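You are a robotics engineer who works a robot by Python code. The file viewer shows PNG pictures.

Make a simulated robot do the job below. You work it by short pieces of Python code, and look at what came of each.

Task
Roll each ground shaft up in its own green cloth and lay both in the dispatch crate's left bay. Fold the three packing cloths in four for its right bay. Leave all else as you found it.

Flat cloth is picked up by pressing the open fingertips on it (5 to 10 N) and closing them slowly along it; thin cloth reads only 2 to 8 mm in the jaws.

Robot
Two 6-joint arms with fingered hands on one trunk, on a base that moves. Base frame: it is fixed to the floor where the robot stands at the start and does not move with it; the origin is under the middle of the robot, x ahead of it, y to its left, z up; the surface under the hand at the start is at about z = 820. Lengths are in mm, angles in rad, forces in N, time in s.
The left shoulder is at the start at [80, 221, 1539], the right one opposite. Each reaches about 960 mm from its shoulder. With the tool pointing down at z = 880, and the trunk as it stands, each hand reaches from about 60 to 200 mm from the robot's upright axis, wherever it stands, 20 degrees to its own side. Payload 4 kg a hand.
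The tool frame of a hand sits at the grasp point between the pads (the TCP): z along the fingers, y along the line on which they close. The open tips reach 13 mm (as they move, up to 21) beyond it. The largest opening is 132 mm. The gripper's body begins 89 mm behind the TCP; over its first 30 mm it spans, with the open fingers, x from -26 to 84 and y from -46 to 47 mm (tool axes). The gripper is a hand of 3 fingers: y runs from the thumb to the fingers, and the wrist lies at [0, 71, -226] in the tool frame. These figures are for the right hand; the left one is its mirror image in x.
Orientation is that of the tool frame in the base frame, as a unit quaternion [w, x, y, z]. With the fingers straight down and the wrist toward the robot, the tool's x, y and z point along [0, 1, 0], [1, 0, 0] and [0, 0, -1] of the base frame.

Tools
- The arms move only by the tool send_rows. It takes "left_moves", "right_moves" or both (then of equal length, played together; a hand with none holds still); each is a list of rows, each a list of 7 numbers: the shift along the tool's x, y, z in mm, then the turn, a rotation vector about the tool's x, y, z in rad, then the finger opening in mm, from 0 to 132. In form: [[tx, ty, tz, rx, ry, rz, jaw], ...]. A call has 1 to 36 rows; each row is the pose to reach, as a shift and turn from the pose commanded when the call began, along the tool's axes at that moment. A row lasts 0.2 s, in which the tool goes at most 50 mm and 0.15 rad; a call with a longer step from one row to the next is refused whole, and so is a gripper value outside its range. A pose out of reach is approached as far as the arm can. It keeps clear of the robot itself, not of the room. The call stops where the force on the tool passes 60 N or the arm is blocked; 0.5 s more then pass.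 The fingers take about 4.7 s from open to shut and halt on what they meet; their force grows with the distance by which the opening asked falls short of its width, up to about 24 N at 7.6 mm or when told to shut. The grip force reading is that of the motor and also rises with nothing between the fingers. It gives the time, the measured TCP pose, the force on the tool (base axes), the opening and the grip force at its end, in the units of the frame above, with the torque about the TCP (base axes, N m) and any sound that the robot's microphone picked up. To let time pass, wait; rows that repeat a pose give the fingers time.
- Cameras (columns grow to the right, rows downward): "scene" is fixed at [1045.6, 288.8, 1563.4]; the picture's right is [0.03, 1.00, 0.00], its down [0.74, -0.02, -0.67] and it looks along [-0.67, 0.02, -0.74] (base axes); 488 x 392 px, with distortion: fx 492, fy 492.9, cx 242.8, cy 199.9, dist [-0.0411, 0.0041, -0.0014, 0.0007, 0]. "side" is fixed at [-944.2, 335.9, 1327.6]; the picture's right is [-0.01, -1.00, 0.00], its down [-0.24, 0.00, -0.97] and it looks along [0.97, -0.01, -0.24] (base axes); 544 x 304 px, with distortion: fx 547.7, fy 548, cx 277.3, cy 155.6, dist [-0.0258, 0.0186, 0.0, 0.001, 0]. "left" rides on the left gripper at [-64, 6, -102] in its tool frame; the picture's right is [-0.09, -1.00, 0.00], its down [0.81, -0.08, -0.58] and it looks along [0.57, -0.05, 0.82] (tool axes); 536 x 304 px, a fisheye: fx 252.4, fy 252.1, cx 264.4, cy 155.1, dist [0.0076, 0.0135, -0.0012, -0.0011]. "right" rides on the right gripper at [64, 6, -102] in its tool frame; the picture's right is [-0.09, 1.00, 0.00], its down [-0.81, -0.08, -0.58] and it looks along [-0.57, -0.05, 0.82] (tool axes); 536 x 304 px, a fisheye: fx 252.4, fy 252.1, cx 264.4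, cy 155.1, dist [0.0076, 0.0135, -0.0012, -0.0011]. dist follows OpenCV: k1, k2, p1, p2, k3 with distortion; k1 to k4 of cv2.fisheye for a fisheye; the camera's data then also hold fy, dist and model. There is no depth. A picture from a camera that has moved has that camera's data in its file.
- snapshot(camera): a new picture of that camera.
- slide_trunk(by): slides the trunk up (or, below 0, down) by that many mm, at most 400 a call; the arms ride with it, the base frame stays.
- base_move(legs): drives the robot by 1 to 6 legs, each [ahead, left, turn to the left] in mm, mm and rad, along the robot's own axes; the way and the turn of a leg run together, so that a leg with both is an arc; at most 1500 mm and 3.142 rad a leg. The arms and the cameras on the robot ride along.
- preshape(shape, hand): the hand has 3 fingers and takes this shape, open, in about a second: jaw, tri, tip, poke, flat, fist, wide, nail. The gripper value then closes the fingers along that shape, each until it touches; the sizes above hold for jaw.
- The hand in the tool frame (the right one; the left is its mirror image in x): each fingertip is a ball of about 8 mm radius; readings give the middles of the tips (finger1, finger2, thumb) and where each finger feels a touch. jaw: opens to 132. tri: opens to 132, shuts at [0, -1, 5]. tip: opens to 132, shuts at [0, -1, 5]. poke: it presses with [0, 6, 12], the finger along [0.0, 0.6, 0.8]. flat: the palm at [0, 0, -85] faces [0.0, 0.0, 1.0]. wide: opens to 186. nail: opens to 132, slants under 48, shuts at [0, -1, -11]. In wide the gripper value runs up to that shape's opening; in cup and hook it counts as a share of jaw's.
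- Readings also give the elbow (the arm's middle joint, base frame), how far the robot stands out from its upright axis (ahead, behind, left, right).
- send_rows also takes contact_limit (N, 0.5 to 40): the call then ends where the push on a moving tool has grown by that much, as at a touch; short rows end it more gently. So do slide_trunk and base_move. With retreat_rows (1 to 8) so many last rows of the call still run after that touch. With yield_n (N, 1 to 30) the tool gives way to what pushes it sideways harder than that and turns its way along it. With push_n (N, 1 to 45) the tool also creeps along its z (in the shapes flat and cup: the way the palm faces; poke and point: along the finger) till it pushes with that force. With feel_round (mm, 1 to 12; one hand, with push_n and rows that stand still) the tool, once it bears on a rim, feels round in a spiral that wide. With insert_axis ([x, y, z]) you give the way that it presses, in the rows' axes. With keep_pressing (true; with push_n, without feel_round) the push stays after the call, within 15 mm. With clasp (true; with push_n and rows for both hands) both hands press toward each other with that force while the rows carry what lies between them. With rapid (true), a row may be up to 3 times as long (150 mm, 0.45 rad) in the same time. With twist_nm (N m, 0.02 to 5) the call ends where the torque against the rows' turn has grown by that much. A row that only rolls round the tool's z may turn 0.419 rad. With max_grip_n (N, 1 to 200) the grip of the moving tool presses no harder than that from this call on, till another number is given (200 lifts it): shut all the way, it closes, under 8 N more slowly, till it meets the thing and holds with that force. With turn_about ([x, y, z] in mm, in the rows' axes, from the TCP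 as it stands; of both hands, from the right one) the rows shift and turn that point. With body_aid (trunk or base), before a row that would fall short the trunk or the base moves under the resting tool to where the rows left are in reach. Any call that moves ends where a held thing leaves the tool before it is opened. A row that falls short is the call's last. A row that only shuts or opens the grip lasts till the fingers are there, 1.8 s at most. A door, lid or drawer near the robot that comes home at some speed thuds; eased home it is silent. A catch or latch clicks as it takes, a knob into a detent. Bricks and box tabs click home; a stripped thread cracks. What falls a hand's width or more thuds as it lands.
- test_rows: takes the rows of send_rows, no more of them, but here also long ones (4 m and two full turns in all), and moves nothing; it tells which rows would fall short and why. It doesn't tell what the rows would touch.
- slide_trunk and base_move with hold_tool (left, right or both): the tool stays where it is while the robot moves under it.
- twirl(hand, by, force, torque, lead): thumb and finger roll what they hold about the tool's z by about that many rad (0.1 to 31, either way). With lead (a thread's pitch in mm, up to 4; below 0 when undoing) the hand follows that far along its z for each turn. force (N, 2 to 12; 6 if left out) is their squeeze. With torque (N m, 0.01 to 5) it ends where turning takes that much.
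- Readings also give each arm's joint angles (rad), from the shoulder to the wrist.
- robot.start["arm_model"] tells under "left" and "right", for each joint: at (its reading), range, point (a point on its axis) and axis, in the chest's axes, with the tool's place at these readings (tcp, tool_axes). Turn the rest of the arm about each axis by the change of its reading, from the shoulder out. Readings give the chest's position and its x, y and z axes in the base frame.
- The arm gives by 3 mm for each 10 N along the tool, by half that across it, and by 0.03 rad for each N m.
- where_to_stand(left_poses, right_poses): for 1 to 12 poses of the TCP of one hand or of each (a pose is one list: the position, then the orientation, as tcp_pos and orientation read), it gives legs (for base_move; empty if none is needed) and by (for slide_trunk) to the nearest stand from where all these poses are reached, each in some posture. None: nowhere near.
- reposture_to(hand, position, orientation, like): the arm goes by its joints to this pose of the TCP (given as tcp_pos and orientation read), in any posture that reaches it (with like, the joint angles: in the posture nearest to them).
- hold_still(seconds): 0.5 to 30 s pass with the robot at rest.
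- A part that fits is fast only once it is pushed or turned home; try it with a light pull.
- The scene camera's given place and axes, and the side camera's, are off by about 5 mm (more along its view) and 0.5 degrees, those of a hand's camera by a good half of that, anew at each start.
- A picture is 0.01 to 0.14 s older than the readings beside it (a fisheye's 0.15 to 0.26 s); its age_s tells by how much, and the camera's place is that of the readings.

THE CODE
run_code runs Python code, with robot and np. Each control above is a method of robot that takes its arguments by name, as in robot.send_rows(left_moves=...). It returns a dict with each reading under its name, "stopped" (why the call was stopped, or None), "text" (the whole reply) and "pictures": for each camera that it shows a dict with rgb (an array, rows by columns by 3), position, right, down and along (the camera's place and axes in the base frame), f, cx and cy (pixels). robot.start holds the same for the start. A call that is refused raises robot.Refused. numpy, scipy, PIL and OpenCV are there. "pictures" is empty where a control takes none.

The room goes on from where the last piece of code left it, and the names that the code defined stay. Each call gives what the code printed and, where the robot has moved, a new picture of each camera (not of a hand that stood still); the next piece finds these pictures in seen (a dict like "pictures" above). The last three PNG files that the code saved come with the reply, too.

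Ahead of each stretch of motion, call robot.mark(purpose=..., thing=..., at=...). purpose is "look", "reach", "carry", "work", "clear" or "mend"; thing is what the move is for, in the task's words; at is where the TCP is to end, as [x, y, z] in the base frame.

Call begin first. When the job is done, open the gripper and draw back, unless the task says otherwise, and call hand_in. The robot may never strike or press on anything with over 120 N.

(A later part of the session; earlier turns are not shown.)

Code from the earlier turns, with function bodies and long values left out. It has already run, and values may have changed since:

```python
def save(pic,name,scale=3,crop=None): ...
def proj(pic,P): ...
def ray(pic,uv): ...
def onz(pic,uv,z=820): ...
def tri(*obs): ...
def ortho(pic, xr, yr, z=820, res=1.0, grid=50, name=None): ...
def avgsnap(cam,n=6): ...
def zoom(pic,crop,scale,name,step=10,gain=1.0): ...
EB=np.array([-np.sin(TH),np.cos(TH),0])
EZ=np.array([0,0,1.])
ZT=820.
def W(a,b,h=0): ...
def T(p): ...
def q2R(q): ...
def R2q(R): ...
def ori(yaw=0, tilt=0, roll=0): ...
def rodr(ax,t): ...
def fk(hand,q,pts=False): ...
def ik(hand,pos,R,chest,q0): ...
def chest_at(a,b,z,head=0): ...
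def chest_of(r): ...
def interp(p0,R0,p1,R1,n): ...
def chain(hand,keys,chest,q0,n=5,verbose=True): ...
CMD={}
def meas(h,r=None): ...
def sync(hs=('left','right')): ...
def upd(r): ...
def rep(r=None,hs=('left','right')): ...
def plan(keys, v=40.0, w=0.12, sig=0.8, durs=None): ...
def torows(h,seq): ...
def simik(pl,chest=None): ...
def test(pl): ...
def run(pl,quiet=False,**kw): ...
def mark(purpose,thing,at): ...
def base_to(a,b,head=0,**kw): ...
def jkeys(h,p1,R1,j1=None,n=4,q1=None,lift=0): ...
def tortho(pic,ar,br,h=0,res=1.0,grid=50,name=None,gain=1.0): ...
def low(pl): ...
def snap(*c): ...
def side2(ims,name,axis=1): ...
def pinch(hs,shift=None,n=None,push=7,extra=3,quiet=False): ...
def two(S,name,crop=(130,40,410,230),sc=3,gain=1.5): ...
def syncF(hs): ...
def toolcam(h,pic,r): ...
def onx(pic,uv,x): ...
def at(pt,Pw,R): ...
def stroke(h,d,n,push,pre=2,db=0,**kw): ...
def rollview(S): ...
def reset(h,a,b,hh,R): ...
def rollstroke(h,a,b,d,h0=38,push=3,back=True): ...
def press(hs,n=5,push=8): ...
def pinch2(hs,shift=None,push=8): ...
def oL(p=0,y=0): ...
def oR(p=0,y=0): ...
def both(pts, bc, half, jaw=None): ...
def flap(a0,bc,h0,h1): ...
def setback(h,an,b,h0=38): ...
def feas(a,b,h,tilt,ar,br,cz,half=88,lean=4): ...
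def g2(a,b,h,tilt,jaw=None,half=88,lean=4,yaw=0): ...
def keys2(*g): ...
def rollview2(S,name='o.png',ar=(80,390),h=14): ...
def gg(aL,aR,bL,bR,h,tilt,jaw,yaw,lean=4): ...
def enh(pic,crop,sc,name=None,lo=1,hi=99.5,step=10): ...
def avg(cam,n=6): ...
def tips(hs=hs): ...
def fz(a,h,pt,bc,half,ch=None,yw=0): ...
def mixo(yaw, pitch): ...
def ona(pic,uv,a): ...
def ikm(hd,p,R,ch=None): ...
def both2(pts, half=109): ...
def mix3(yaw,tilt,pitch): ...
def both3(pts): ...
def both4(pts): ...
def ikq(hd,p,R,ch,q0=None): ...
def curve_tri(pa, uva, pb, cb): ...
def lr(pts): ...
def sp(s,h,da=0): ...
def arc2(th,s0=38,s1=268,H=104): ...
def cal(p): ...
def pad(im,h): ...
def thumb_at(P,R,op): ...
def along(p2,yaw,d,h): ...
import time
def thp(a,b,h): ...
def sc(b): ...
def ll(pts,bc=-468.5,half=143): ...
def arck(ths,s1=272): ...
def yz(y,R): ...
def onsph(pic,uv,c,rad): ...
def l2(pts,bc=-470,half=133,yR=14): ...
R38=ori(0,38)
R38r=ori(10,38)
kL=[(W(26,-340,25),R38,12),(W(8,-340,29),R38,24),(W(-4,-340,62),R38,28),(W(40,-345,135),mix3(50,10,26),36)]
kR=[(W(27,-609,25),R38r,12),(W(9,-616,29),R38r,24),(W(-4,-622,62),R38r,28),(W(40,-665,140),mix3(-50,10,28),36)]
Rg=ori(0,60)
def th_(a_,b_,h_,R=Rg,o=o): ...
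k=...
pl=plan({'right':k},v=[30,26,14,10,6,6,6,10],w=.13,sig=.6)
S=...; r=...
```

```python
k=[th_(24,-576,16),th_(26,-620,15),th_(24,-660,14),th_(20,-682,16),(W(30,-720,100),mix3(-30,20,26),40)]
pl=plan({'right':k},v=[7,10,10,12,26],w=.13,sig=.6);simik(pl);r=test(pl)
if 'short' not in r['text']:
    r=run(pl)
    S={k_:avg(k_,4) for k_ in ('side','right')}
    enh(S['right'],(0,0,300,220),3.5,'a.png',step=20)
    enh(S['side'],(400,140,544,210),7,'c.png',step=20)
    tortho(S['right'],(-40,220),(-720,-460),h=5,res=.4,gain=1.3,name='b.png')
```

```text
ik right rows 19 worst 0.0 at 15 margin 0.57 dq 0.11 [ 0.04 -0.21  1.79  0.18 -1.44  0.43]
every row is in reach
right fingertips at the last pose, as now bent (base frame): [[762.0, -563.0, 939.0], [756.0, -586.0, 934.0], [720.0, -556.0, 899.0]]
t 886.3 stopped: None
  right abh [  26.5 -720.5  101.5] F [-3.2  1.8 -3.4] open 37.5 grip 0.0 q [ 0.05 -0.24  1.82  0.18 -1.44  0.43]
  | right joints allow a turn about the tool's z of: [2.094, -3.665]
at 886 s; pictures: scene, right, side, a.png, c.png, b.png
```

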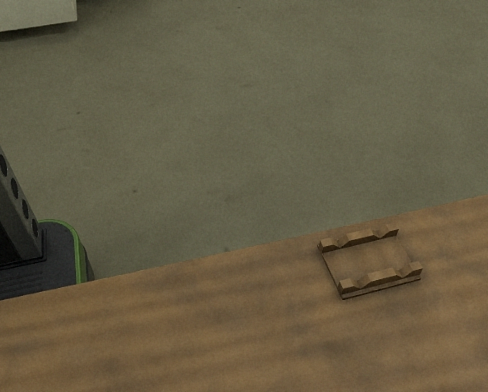

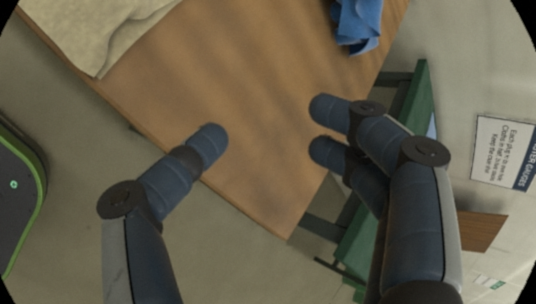

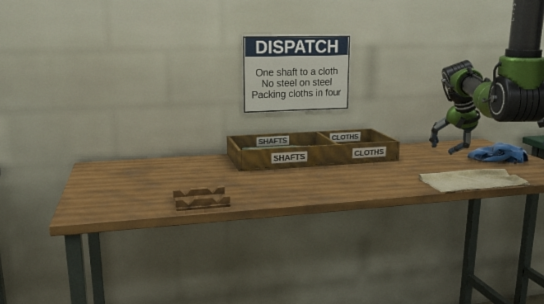

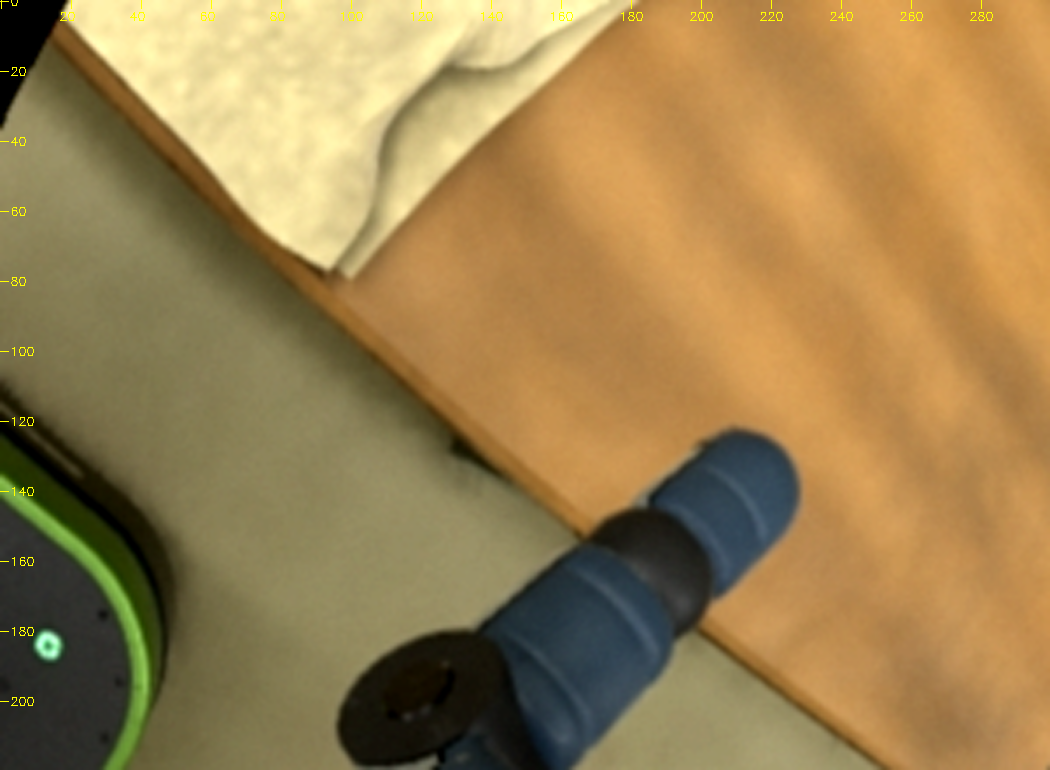

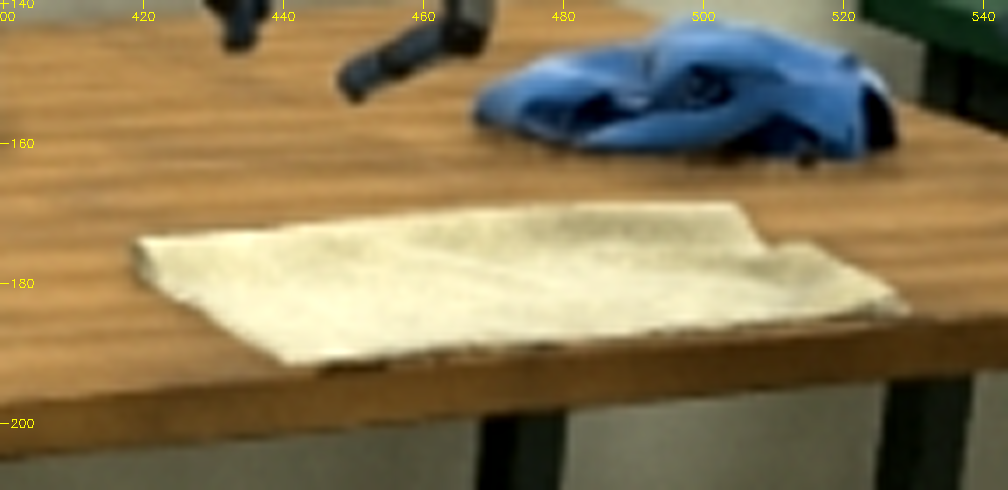

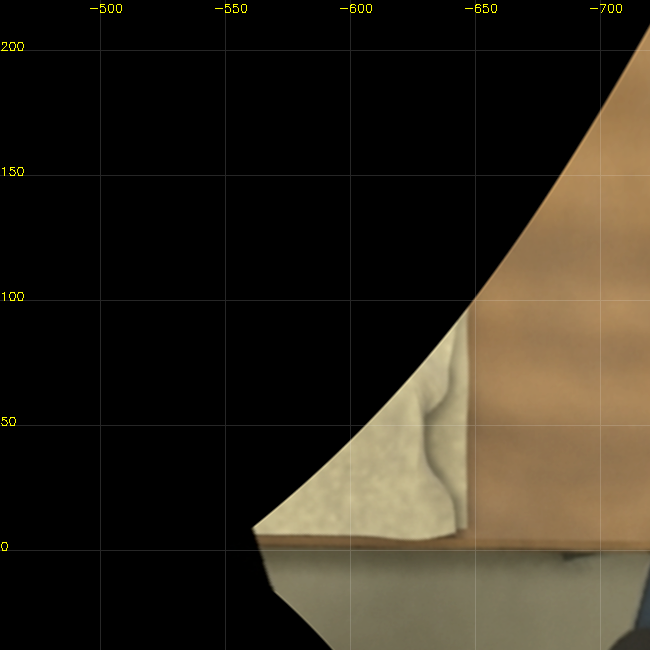

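```python
mark('reach','cream packing cloth: left end',W(82,-357,21))
r=base_to(-378,-515)
e0=np.array([82.,-334.]);u=np.array([0.,-1.]);yw=90
kL=[(W(95,-362,90),mix3(72,0,12),40),(sp(23.5,46),ori(yw,-3.5),42),(sp(23.5,24),ori(yw,-3.5),42)]
kR=[(W(100,-800,140),mix3(-55,6,30),40),(W(85,-845,160),mix3(-80,0,32),44),(W(82,-850,160),mix3(-84,0,32),44)]
pl=plan({'left':kL,'right':kR},v=[30,24,10],w=.13)
simik(pl);r=test(pl)
if 'short' not in r['text']:
    r=run(pl)
    S={k:avg(k,4) for k in ('side','left','right')}
    two(S,'b.png',crop=(0,0,536,304),sc=1.5,gain=1.3)
    tortho(S['left'],(-40,220),(-560,-280),h=4,res=.4,gain=1.3,name='a.png')
```

```text
t 888.3 stopped: None
  left abh [ 115.5 -381.9  137.4] F [-0.6 -1.2 -0.1] open 33.5 grip 0.1 q [-0.2  -0.13  1.85  0.36 -1.55  1.  ]
  right abh [ 105.6 -756.5  102.6] F [-2.9  1.6 -3.5] open 37.5 grip 0.0 q [ 0.05 -0.24  1.82  0.18 -1.44  0.43]
  base ab [-381.5 -517.4] head 0.0 chest z 1538.7
 ik left rows 13 worst 0.0 at 4 margin 0.39 dq 0.07 [ 0.06  0.05  1.33  0.76 -1.47  1.4 ]
 ik right rows 13 worst 0.0 at 0 margin 0.25 dq 0.08 [ 0.59 -0.15  1.86  0.82 -1.74  0.81]
every row is in reach
left fingertips at the last pose, as now bent (base frame): [[712.0, -173.0, 836.0], [689.0, -178.0, 836.0], [713.0, -226.0, 841.0]]
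right fingertips at the last pose, as now bent (base frame): [[843.0, -701.0, 982.0], [823.0, -708.0, 970.0], [814.0, -650.0, 973.0]]
t 891.9 stopped: None
  left abh [  82.6 -357.8   22.8] F [-1.   0.5 -0.4] open 39.5 grip 0.0 q [ 0.06  0.03  1.35  0.76 -1.48  1.4 ]
  right abh [  83.6 -850.2  159.1] F [-2.4  1.9 -2.9] open 41.2 grip 0.0 q [ 0.6  -0.16  1.87  0.83 -1.74  0.8 ]
  | left joints allow a turn about the tool's z of: [1.396, -1.222] | right joints allow a turn about the tool's z of: [1.92, -3.84]
at 892 s; pictures: scene, right, left, side, b.png, a.png
```

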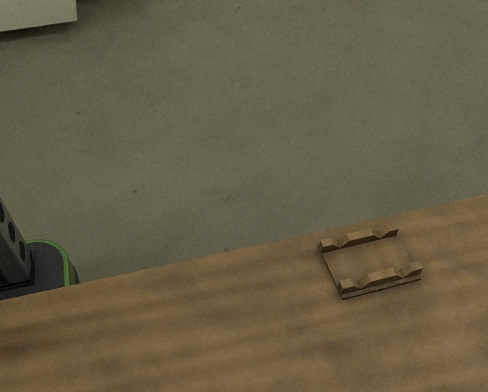

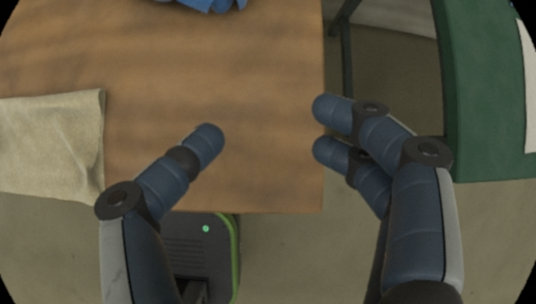

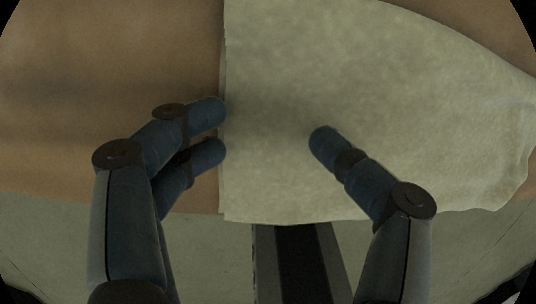

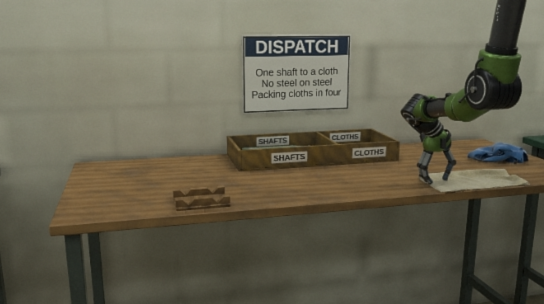

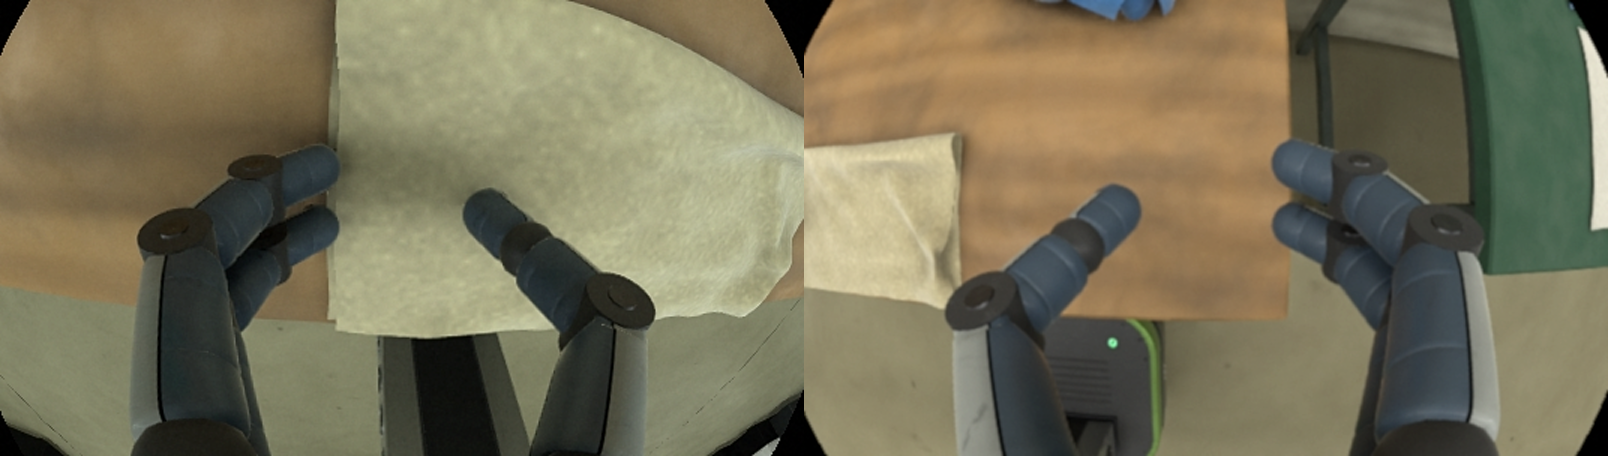

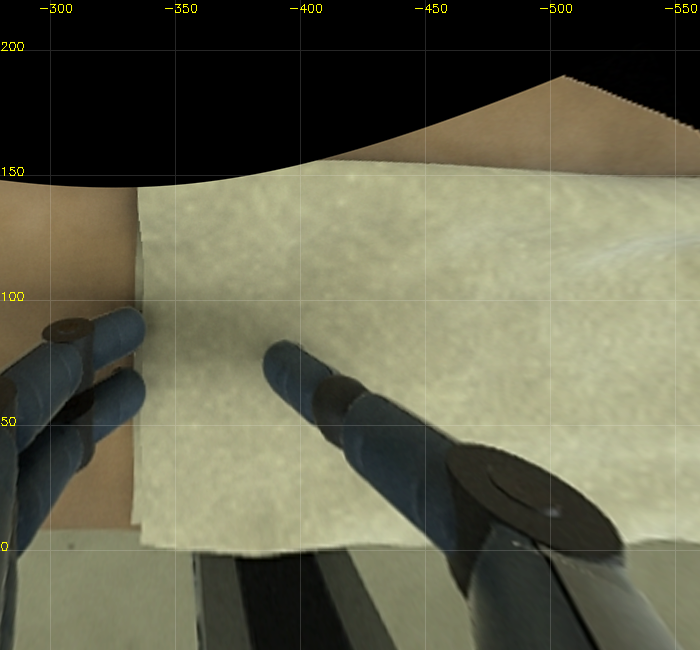

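```python
e0=np.array([80.,-333.])
r=run(plan({'left':[(sp(23.5,18),ori(yw,-3.5),42)]},v=6,sig=.3),quiet=True)
r=press(['left'],n=5,push=7);rep(r,['left']);syncF(['left'])
mark('work','cream packing cloth: second fold',sp(276,32))
r=pinch2(['left'],{'left':-12},push=7)
if r['left_opening']>6:
    pl=plan({'left':arck([8,20,40,60,80,100],s1=276)},v=[6,12,18,18,18,18],w=.1)
    r=test(pl)
    if 'short' not in r['text']: r=run(pl)
S={k:avg(k,3) for k in ('side','left','right')}
two(S,'b.png',crop=(0,0,536,304),sc=1.5,gain=1.3)
enh(S['side'],(410,110,544,210),7,'c.png',step=20);
```

```text
t 894.2 stopped: None
  left abh [  80.6 -356.3   15.6] F [-2.5  1.2  8.1] open 41.5 grip 0.0 q [ 0.06  0.04  1.32  0.76 -1.46  1.38]
  | left_mean force: [-1.9, 0.64, 5.77] | left_touch: [[-10.9, 28.0, 14.4], [12.2, 27.2, 13.7], -] | right_mean force: [-2.82, 1.35, -2.83] | left joints allow a turn about the tool's z of: [4.712, -1.396]
t 897.2 stopped: None
  left abh [  81.1 -368.5   10.8] F [-2.9  3.5  8.2] open 4.2 grip 24.1 q [ 0.03  0.04  1.3   0.77 -1.43  1.39]
  | left_mean force: [-3.15, 3.57, 9.96] | right_mean force: [-2.99, 1.15, -3.12] | left joints allow a turn about the tool's z of: [4.712, -1.222]
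  tips [[-11.8, 3.4, 2.0], [12.3, 4.1, 2.1], [-0.7, -0.4, -2.1]]
at 897 s; pictures: scene, left, side, b.png, c.png
```

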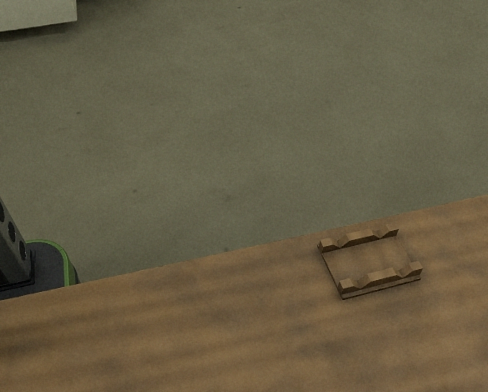

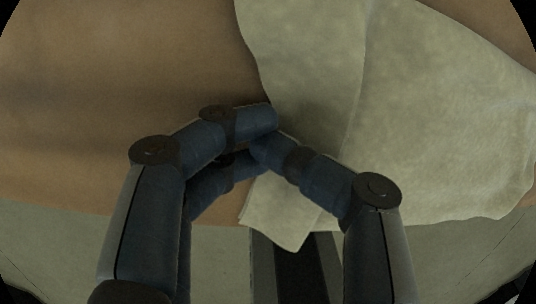

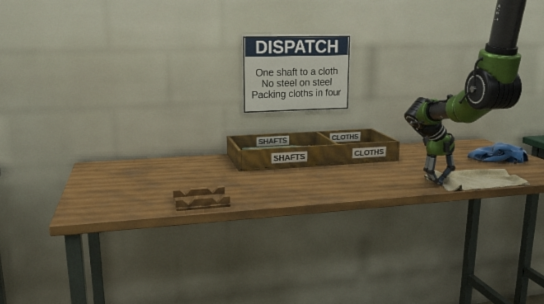

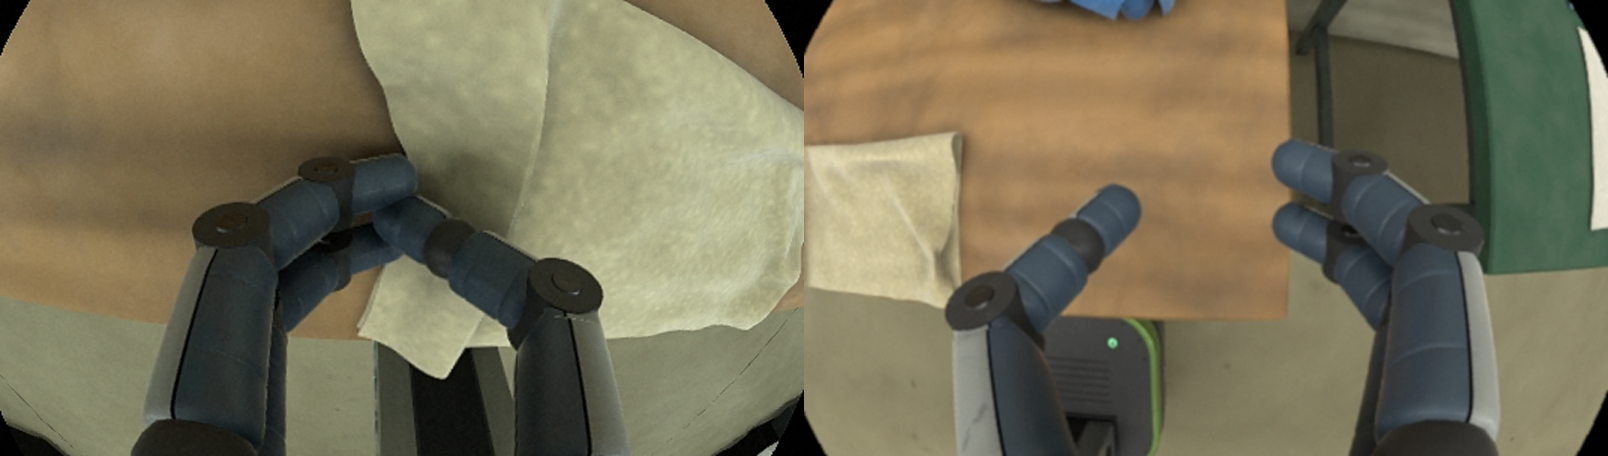

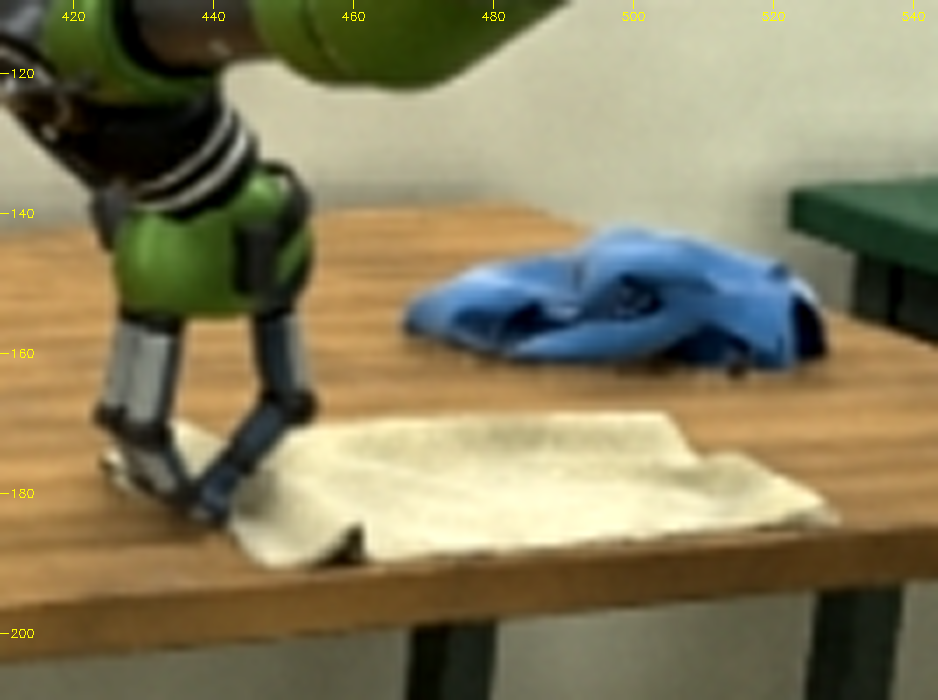

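```python
mark('mend','cream packing cloth: smooth the end and pinch again',sp(23,24))
p,R=CMD['left']
k=[(sp(36,22),ori(yw,0),8),(sp(52,24),ori(yw,2),12),(sp(54,17),ori(yw,2),12)]
r=run(plan({'left':k},v=[6,10,5],w=.08,sig=.5),quiet=True)
r=press(['left'],n=3,push=3);rep(r,['left']);syncF(['left'])
p,R=CMD['left']
r=run(plan({'left':[(p+EB*34,R,12)]},v=9),push_n=3)
syncF(['left']);p,R=CMD['left']
r=run(plan({'left':[(p+EZ*14,R,16),(sp(23.5,27),ori(yw,-1),42)]},v=[8,8],w=.08))
S={k:avg(k,4) for k in ('side','left','right')}
two(S,'b.png',crop=(0,0,536,304),sc=1.5,gain=1.3)
enh(S['side'],(410,130,544,210),7,'c.png',step=20);
tortho(S['left'],(-40,220),(-560,-280),h=4,res=.4,gain=1.3,name='a.png');
```

```text
t 900.0 stopped: None
  left abh [  79.3 -387.4   17.6] F [-0.3  1.5  3.3] open 11.0 grip 0.1 q [-0.07  0.03  1.36  0.68 -1.39  1.52]
  | left_mean force: [-0.48, 1.44, 2.67] | right_mean force: [-3.15, 1.16, -3.21] | left joints allow a turn about the tool's z of: [4.887, -1.222]
t 901.8 stopped: None
  left abh [  79.1 -353.6   17.9] F [-0.4 -0.1  0.4] open 11.5 grip 0.1 q [ 0.01  0.02  1.37  0.67 -1.44  1.45]
  | left joints allow a turn about the tool's z of: [1.396, -1.222]
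t 903.8 stopped: None
  left abh [  80.2 -356.1   27.2] F [-0.7  0.6 -0.5] open 39.2 grip 0.1 q [ 0.04  0.02  1.39  0.72 -1.47  1.43]
  | left joints allow a turn about the tool's z of: [1.222, -1.222]
at 904 s; pictures: scene, left, side, b.png, c.png, a.png
```

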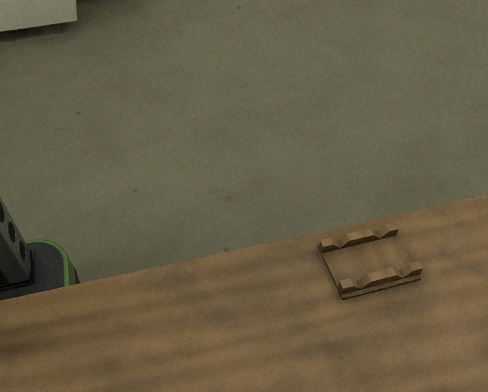

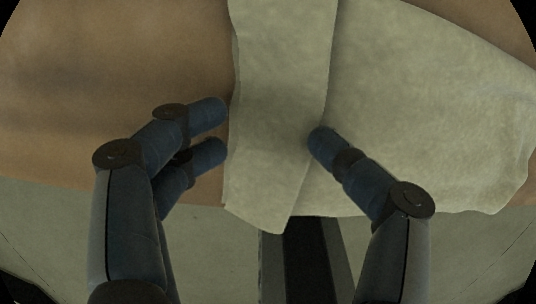

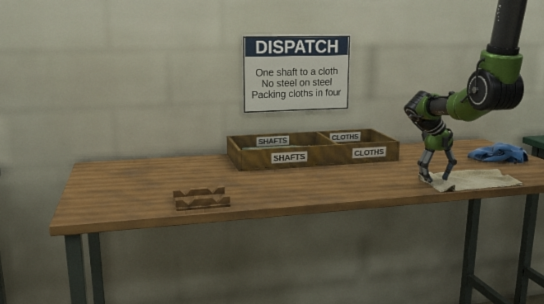

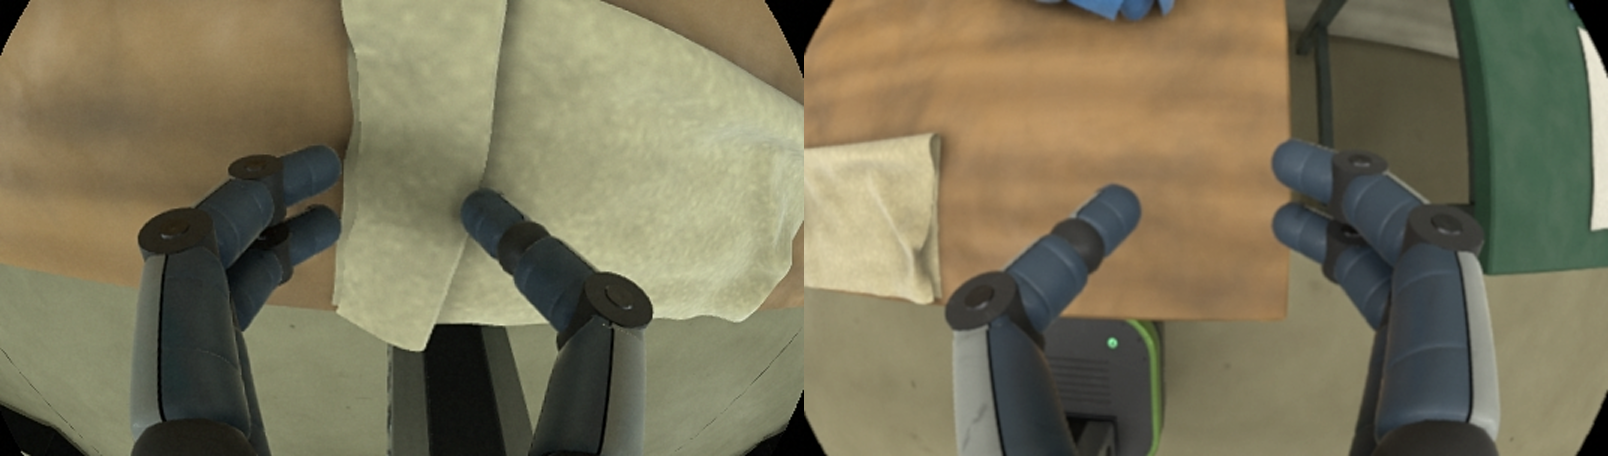

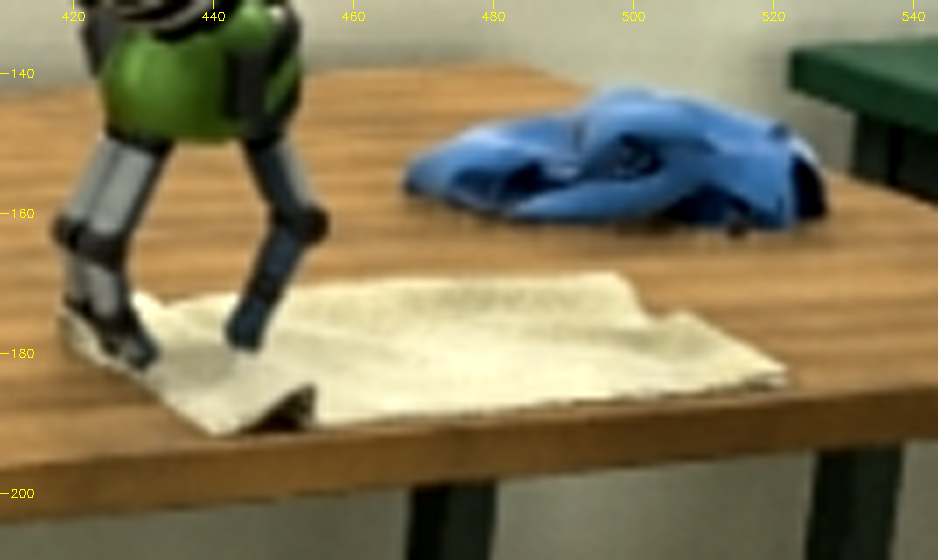

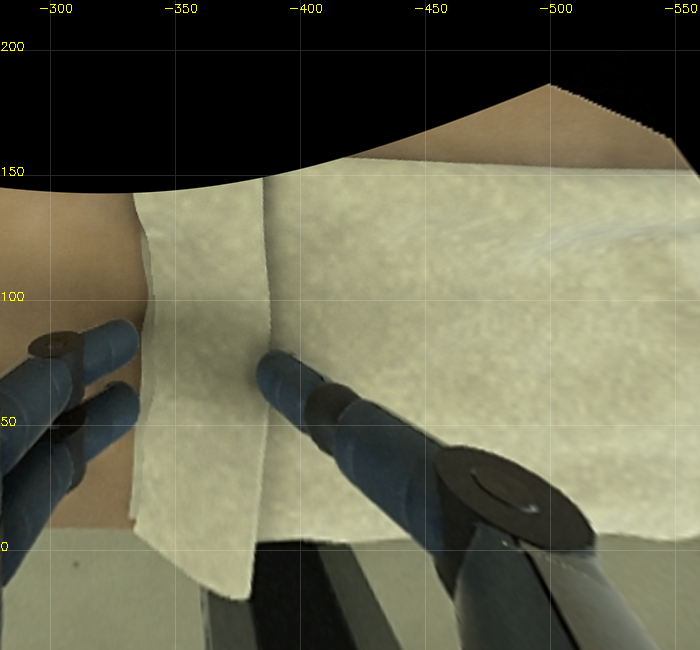

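```python
R0=ori(90,0)
k=[(W(80,-366,38),R0,36),(W(80,-378,34),R0,36),(W(80,-378,19),R0,36)]
r=run(plan({'left':k},v=[10,8,6],w=.08,sig=.5),quiet=True)
r=press(['left'],n=4,push=6);rep(r,['left']);syncF(['left'])
p,R=CMD['left']
pl={'left':[(p+EB*17*t,R,36+34*t) for t in np.linspace(0,1,9)[1:]]};pl['left']+=pl['left'][-1:]
r=run(pl,push_n=5);syncF(['left']);p,R=CMD['left']
r=run(plan({'left':[(p+EZ*12,R,66),(W(80,-330,28),ori(90,-1),42)]},v=[8,10],w=.08))
S={k:avg(k,4) for k in ('side','left','right')}
two(S,'b.png',crop=(0,0,536,304),sc=1.5,gain=1.3)
enh(S['side'],(400,130,544,210),7,'c.png',step=20);
tortho(S['left'],(-40,220),(-540,-260),h=4,res=.4,gain=1.3,name='a.png');
```

```text
t 907.1 stopped: None
  left abh [  80.6 -377.9   15.9] F [-2.6  0.5  6.8] open 36.8 grip 0.1 q [-0.03  0.03  1.35  0.71 -1.4   1.47]
  | left_mean force: [-1.31, 0.04, 3.55] | right_mean force: [-3.16, 1.17, -3.24] | left joints allow a turn about the tool's z of: [4.712, -1.222]
t 909.6 stopped: None
  left abh [  81.5 -359.8   15. ] F [-0.6  1.5  3.6] open 48.2 grip 5.1 q [ 0.01  0.03  1.35  0.7  -1.43  1.44]
  | left joints allow a turn about the tool's z of: [4.712, -1.222]
t 911.9 stopped: None
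  left abh [  78.5 -330.3   27.1] F [-1.2 -0.2 -1.2] open 40.5 grip 0.0 q [ 0.11  0.02  1.39  0.72 -1.52  1.38]
  | left joints allow a turn about the tool's z of: [1.047, -1.396]
at 912 s; pictures: scene, left, side, b.png, c.png, a.png
```

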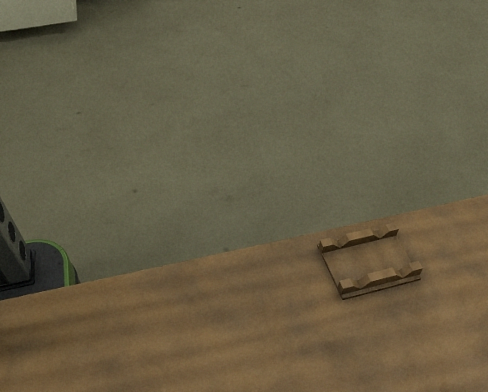

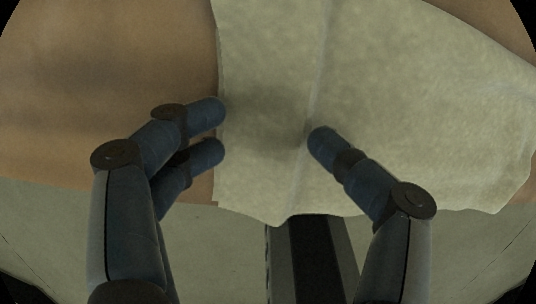

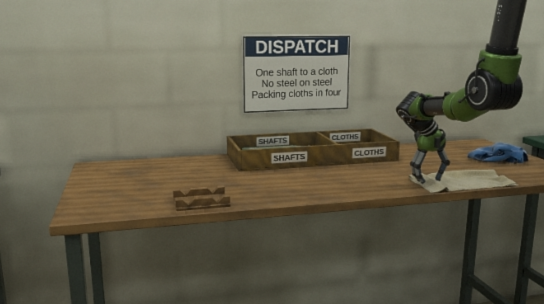

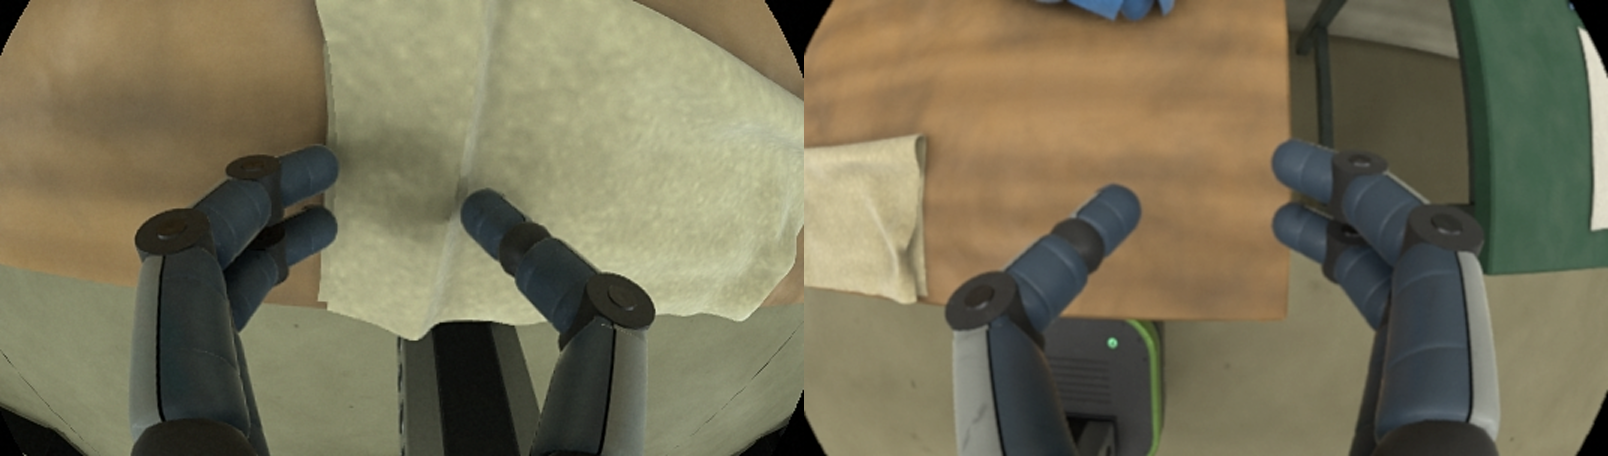

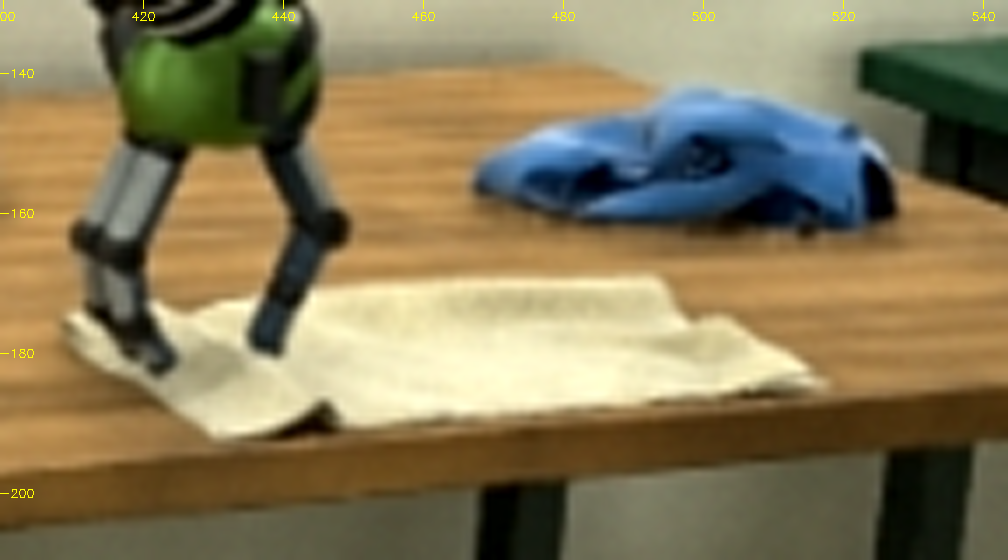

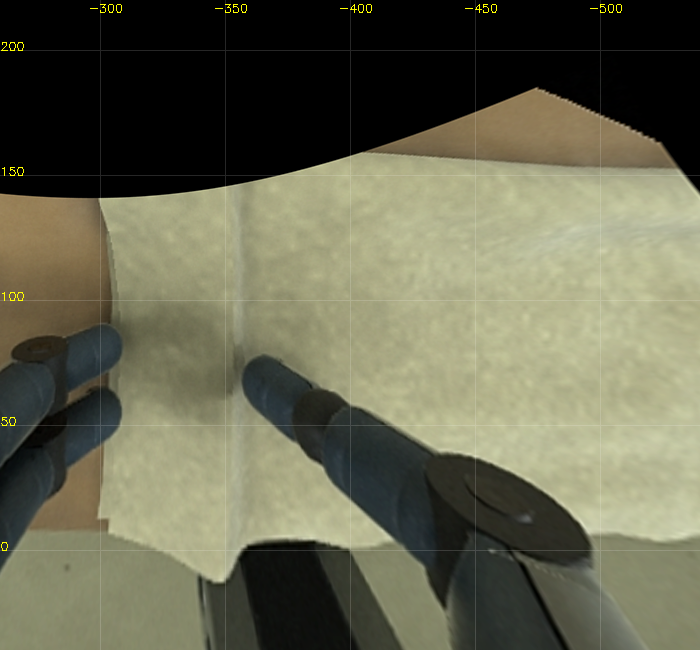

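```python
e0=np.array([80.,-303.])
r=run(plan({'left':[(sp(23,18),ori(yw,-1.8),42)]},v=6,sig=.3),quiet=True)
r=press(['left'],n=5,push=8);rep(r,['left']);syncF(['left'])
mark('work','cream packing cloth: second fold',sp(268,32))
r=pinch2(['left'],{'left':-10},push=8)
S={k:avg(k,3) for k in ('side','left','right')}
enh(S['left'],(120,0,460,260),3,'a.png',step=20)
enh(S['side'],(400,130,544,210),7,'c.png',step=20);
print(T(onz(S['right'],(78,90),ZT+8)).round(0),T(onz(S['right'],(80,201),ZT+3)).round(0))
```

```text
t 914.0 stopped: None
  left abh [  78.8 -326.4   15.8] F [-2.   1.8  7.3] open 42.0 grip 0.2 q [ 0.12  0.04  1.33  0.72 -1.5   1.34]
  | left_mean force: [-2.23, 0.91, 6.36] | right_mean force: [-3.18, 1.08, -3.22] | left joints allow a turn about the tool's z of: [4.538, -1.396]
t 919.6 stopped: None
  left abh [  79.4 -336.1   12.7] F [0.1 2.7 7.5] open 11.0 grip 24.2 q [ 0.1   0.04  1.32  0.74 -1.48  1.35]
  | left_mean force: [-1.76, 2.89, 7.5] | left_touch: [[-9.2, 7.8, 11.9], [13.1, 5.4, 12.5], -] | right_mean force: [-2.71, 1.08, -3.0] | left joints allow a turn about the tool's z of: [4.712, -1.396]
  tips [[-11.4, 10.6, 3.0], [12.4, 8.6, 2.6], [0.3, -7.9, 1.1]]
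[ 154. -603.    8.] [   4. -601.    3.]
at 920 s; pictures: scene, left, side, a.png, c.png
```

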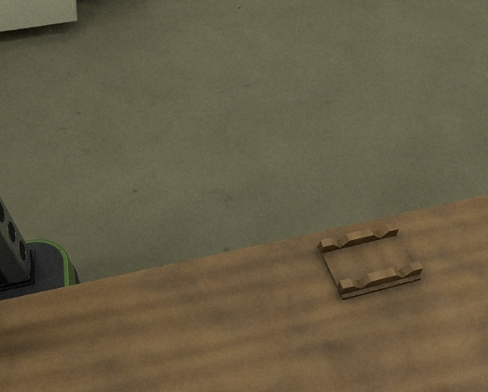

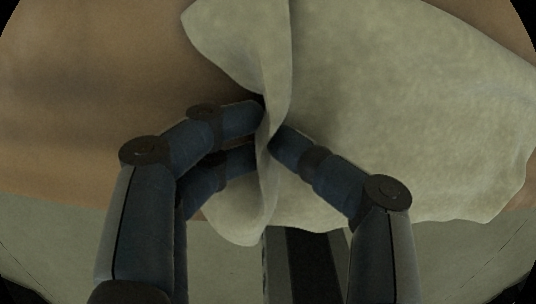

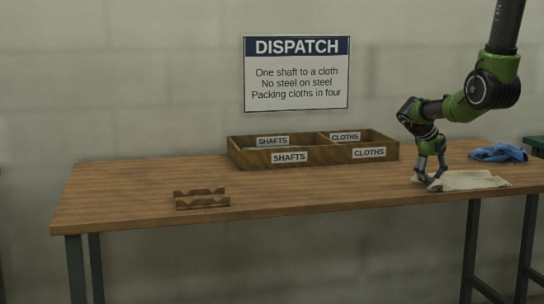

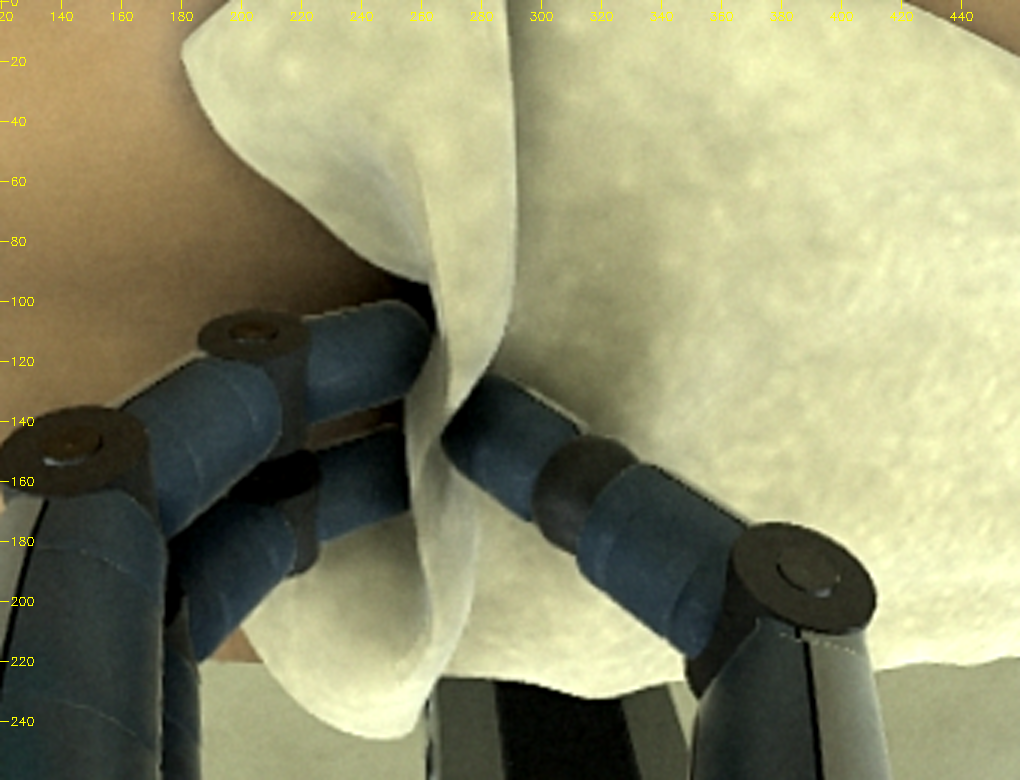

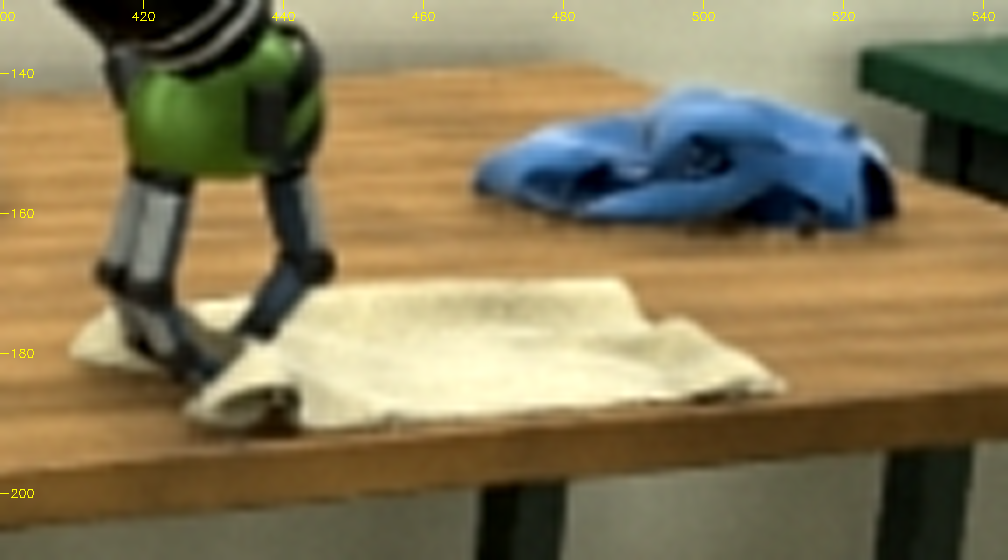

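```python
enh(S['right'],(0,60,140,230),5,'a.png',step=10)
br=T(onz(cal(S['side']),(512,184.5),ZT+3));print(br.round(0))
sR=-303-br[1];s0=33;sf=sR-156;s1=sf+(sf-s0)-2;H=(s1-s0)/2-6;print(sR,sf,s1,H)
k=[]
for th in [8,20,40,60,80,100,120,140,160]:
    s,h=arc2(th,s0,s1,H);k.append((sp(s,h+6*th/180),ori(yw,-1.8+39*th/180),0))
k.append((sp(s1+2,33),ori(yw,38),0))
pl=plan({'left':k},v=[6,12,16,16,16,16,16,14,12,8],w=.1)
simik(pl);r=test(pl)
```

```text
[  11. -582.    3.]
279.32436644651557 123.32436644651557 211.64873289303114 83.32436644651557
 ik left rows 24 worst 0.0 at 0 margin 0.47 dq 0.07 [-0.67  0.36  0.94  0.03 -1.28  2.24]
every row is in reach
left fingertips at the last pose, as now bent (base frame): [[749.0, -343.0, 856.0], [726.0, -349.0, 855.0], [741.0, -361.0, 846.0]]
at 920 s; pictures: scene, side, a.png
```

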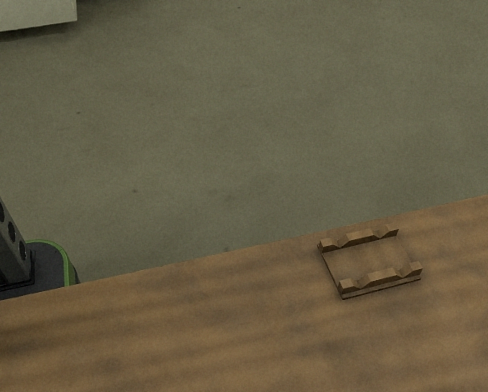

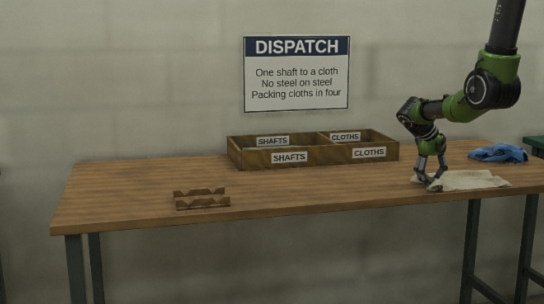

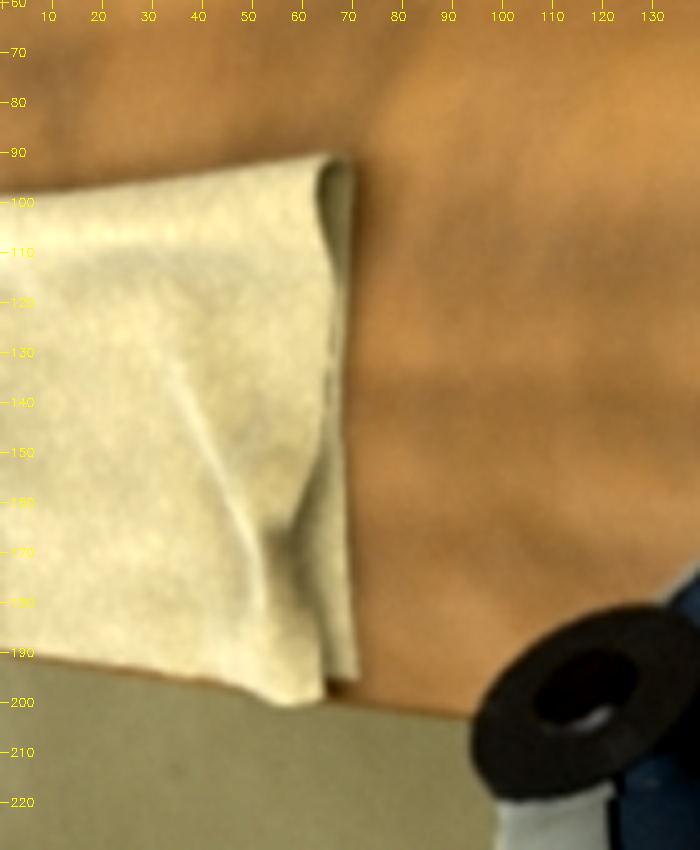

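```python
r=run(pl)
S={k_:avg(k_,4) for k_ in ('side','left','right')}
two(S,'b.png',crop=(0,0,536,304),sc=1.5,gain=1.3)
enh(S['side'],(420,130,534,210),9,'c.png',step=20);
tortho(S['left'],(-40,220),(-640,-360),h=8,res=.4,gain=1.3,name='a.png');
```

```text
t 924.8 stopped: None
  left abh [  79.2 -517.7   32.1] F [ 0.4 -0.1 -0.1] open 10.5 grip 23.8 q [-0.68  0.34  0.97  0.03 -1.29  2.24]
  | left joints allow a turn about the tool's z of: [0.873, -0.524]
at 925 s; pictures: scene, left, side, b.png, c.png, a.png
```

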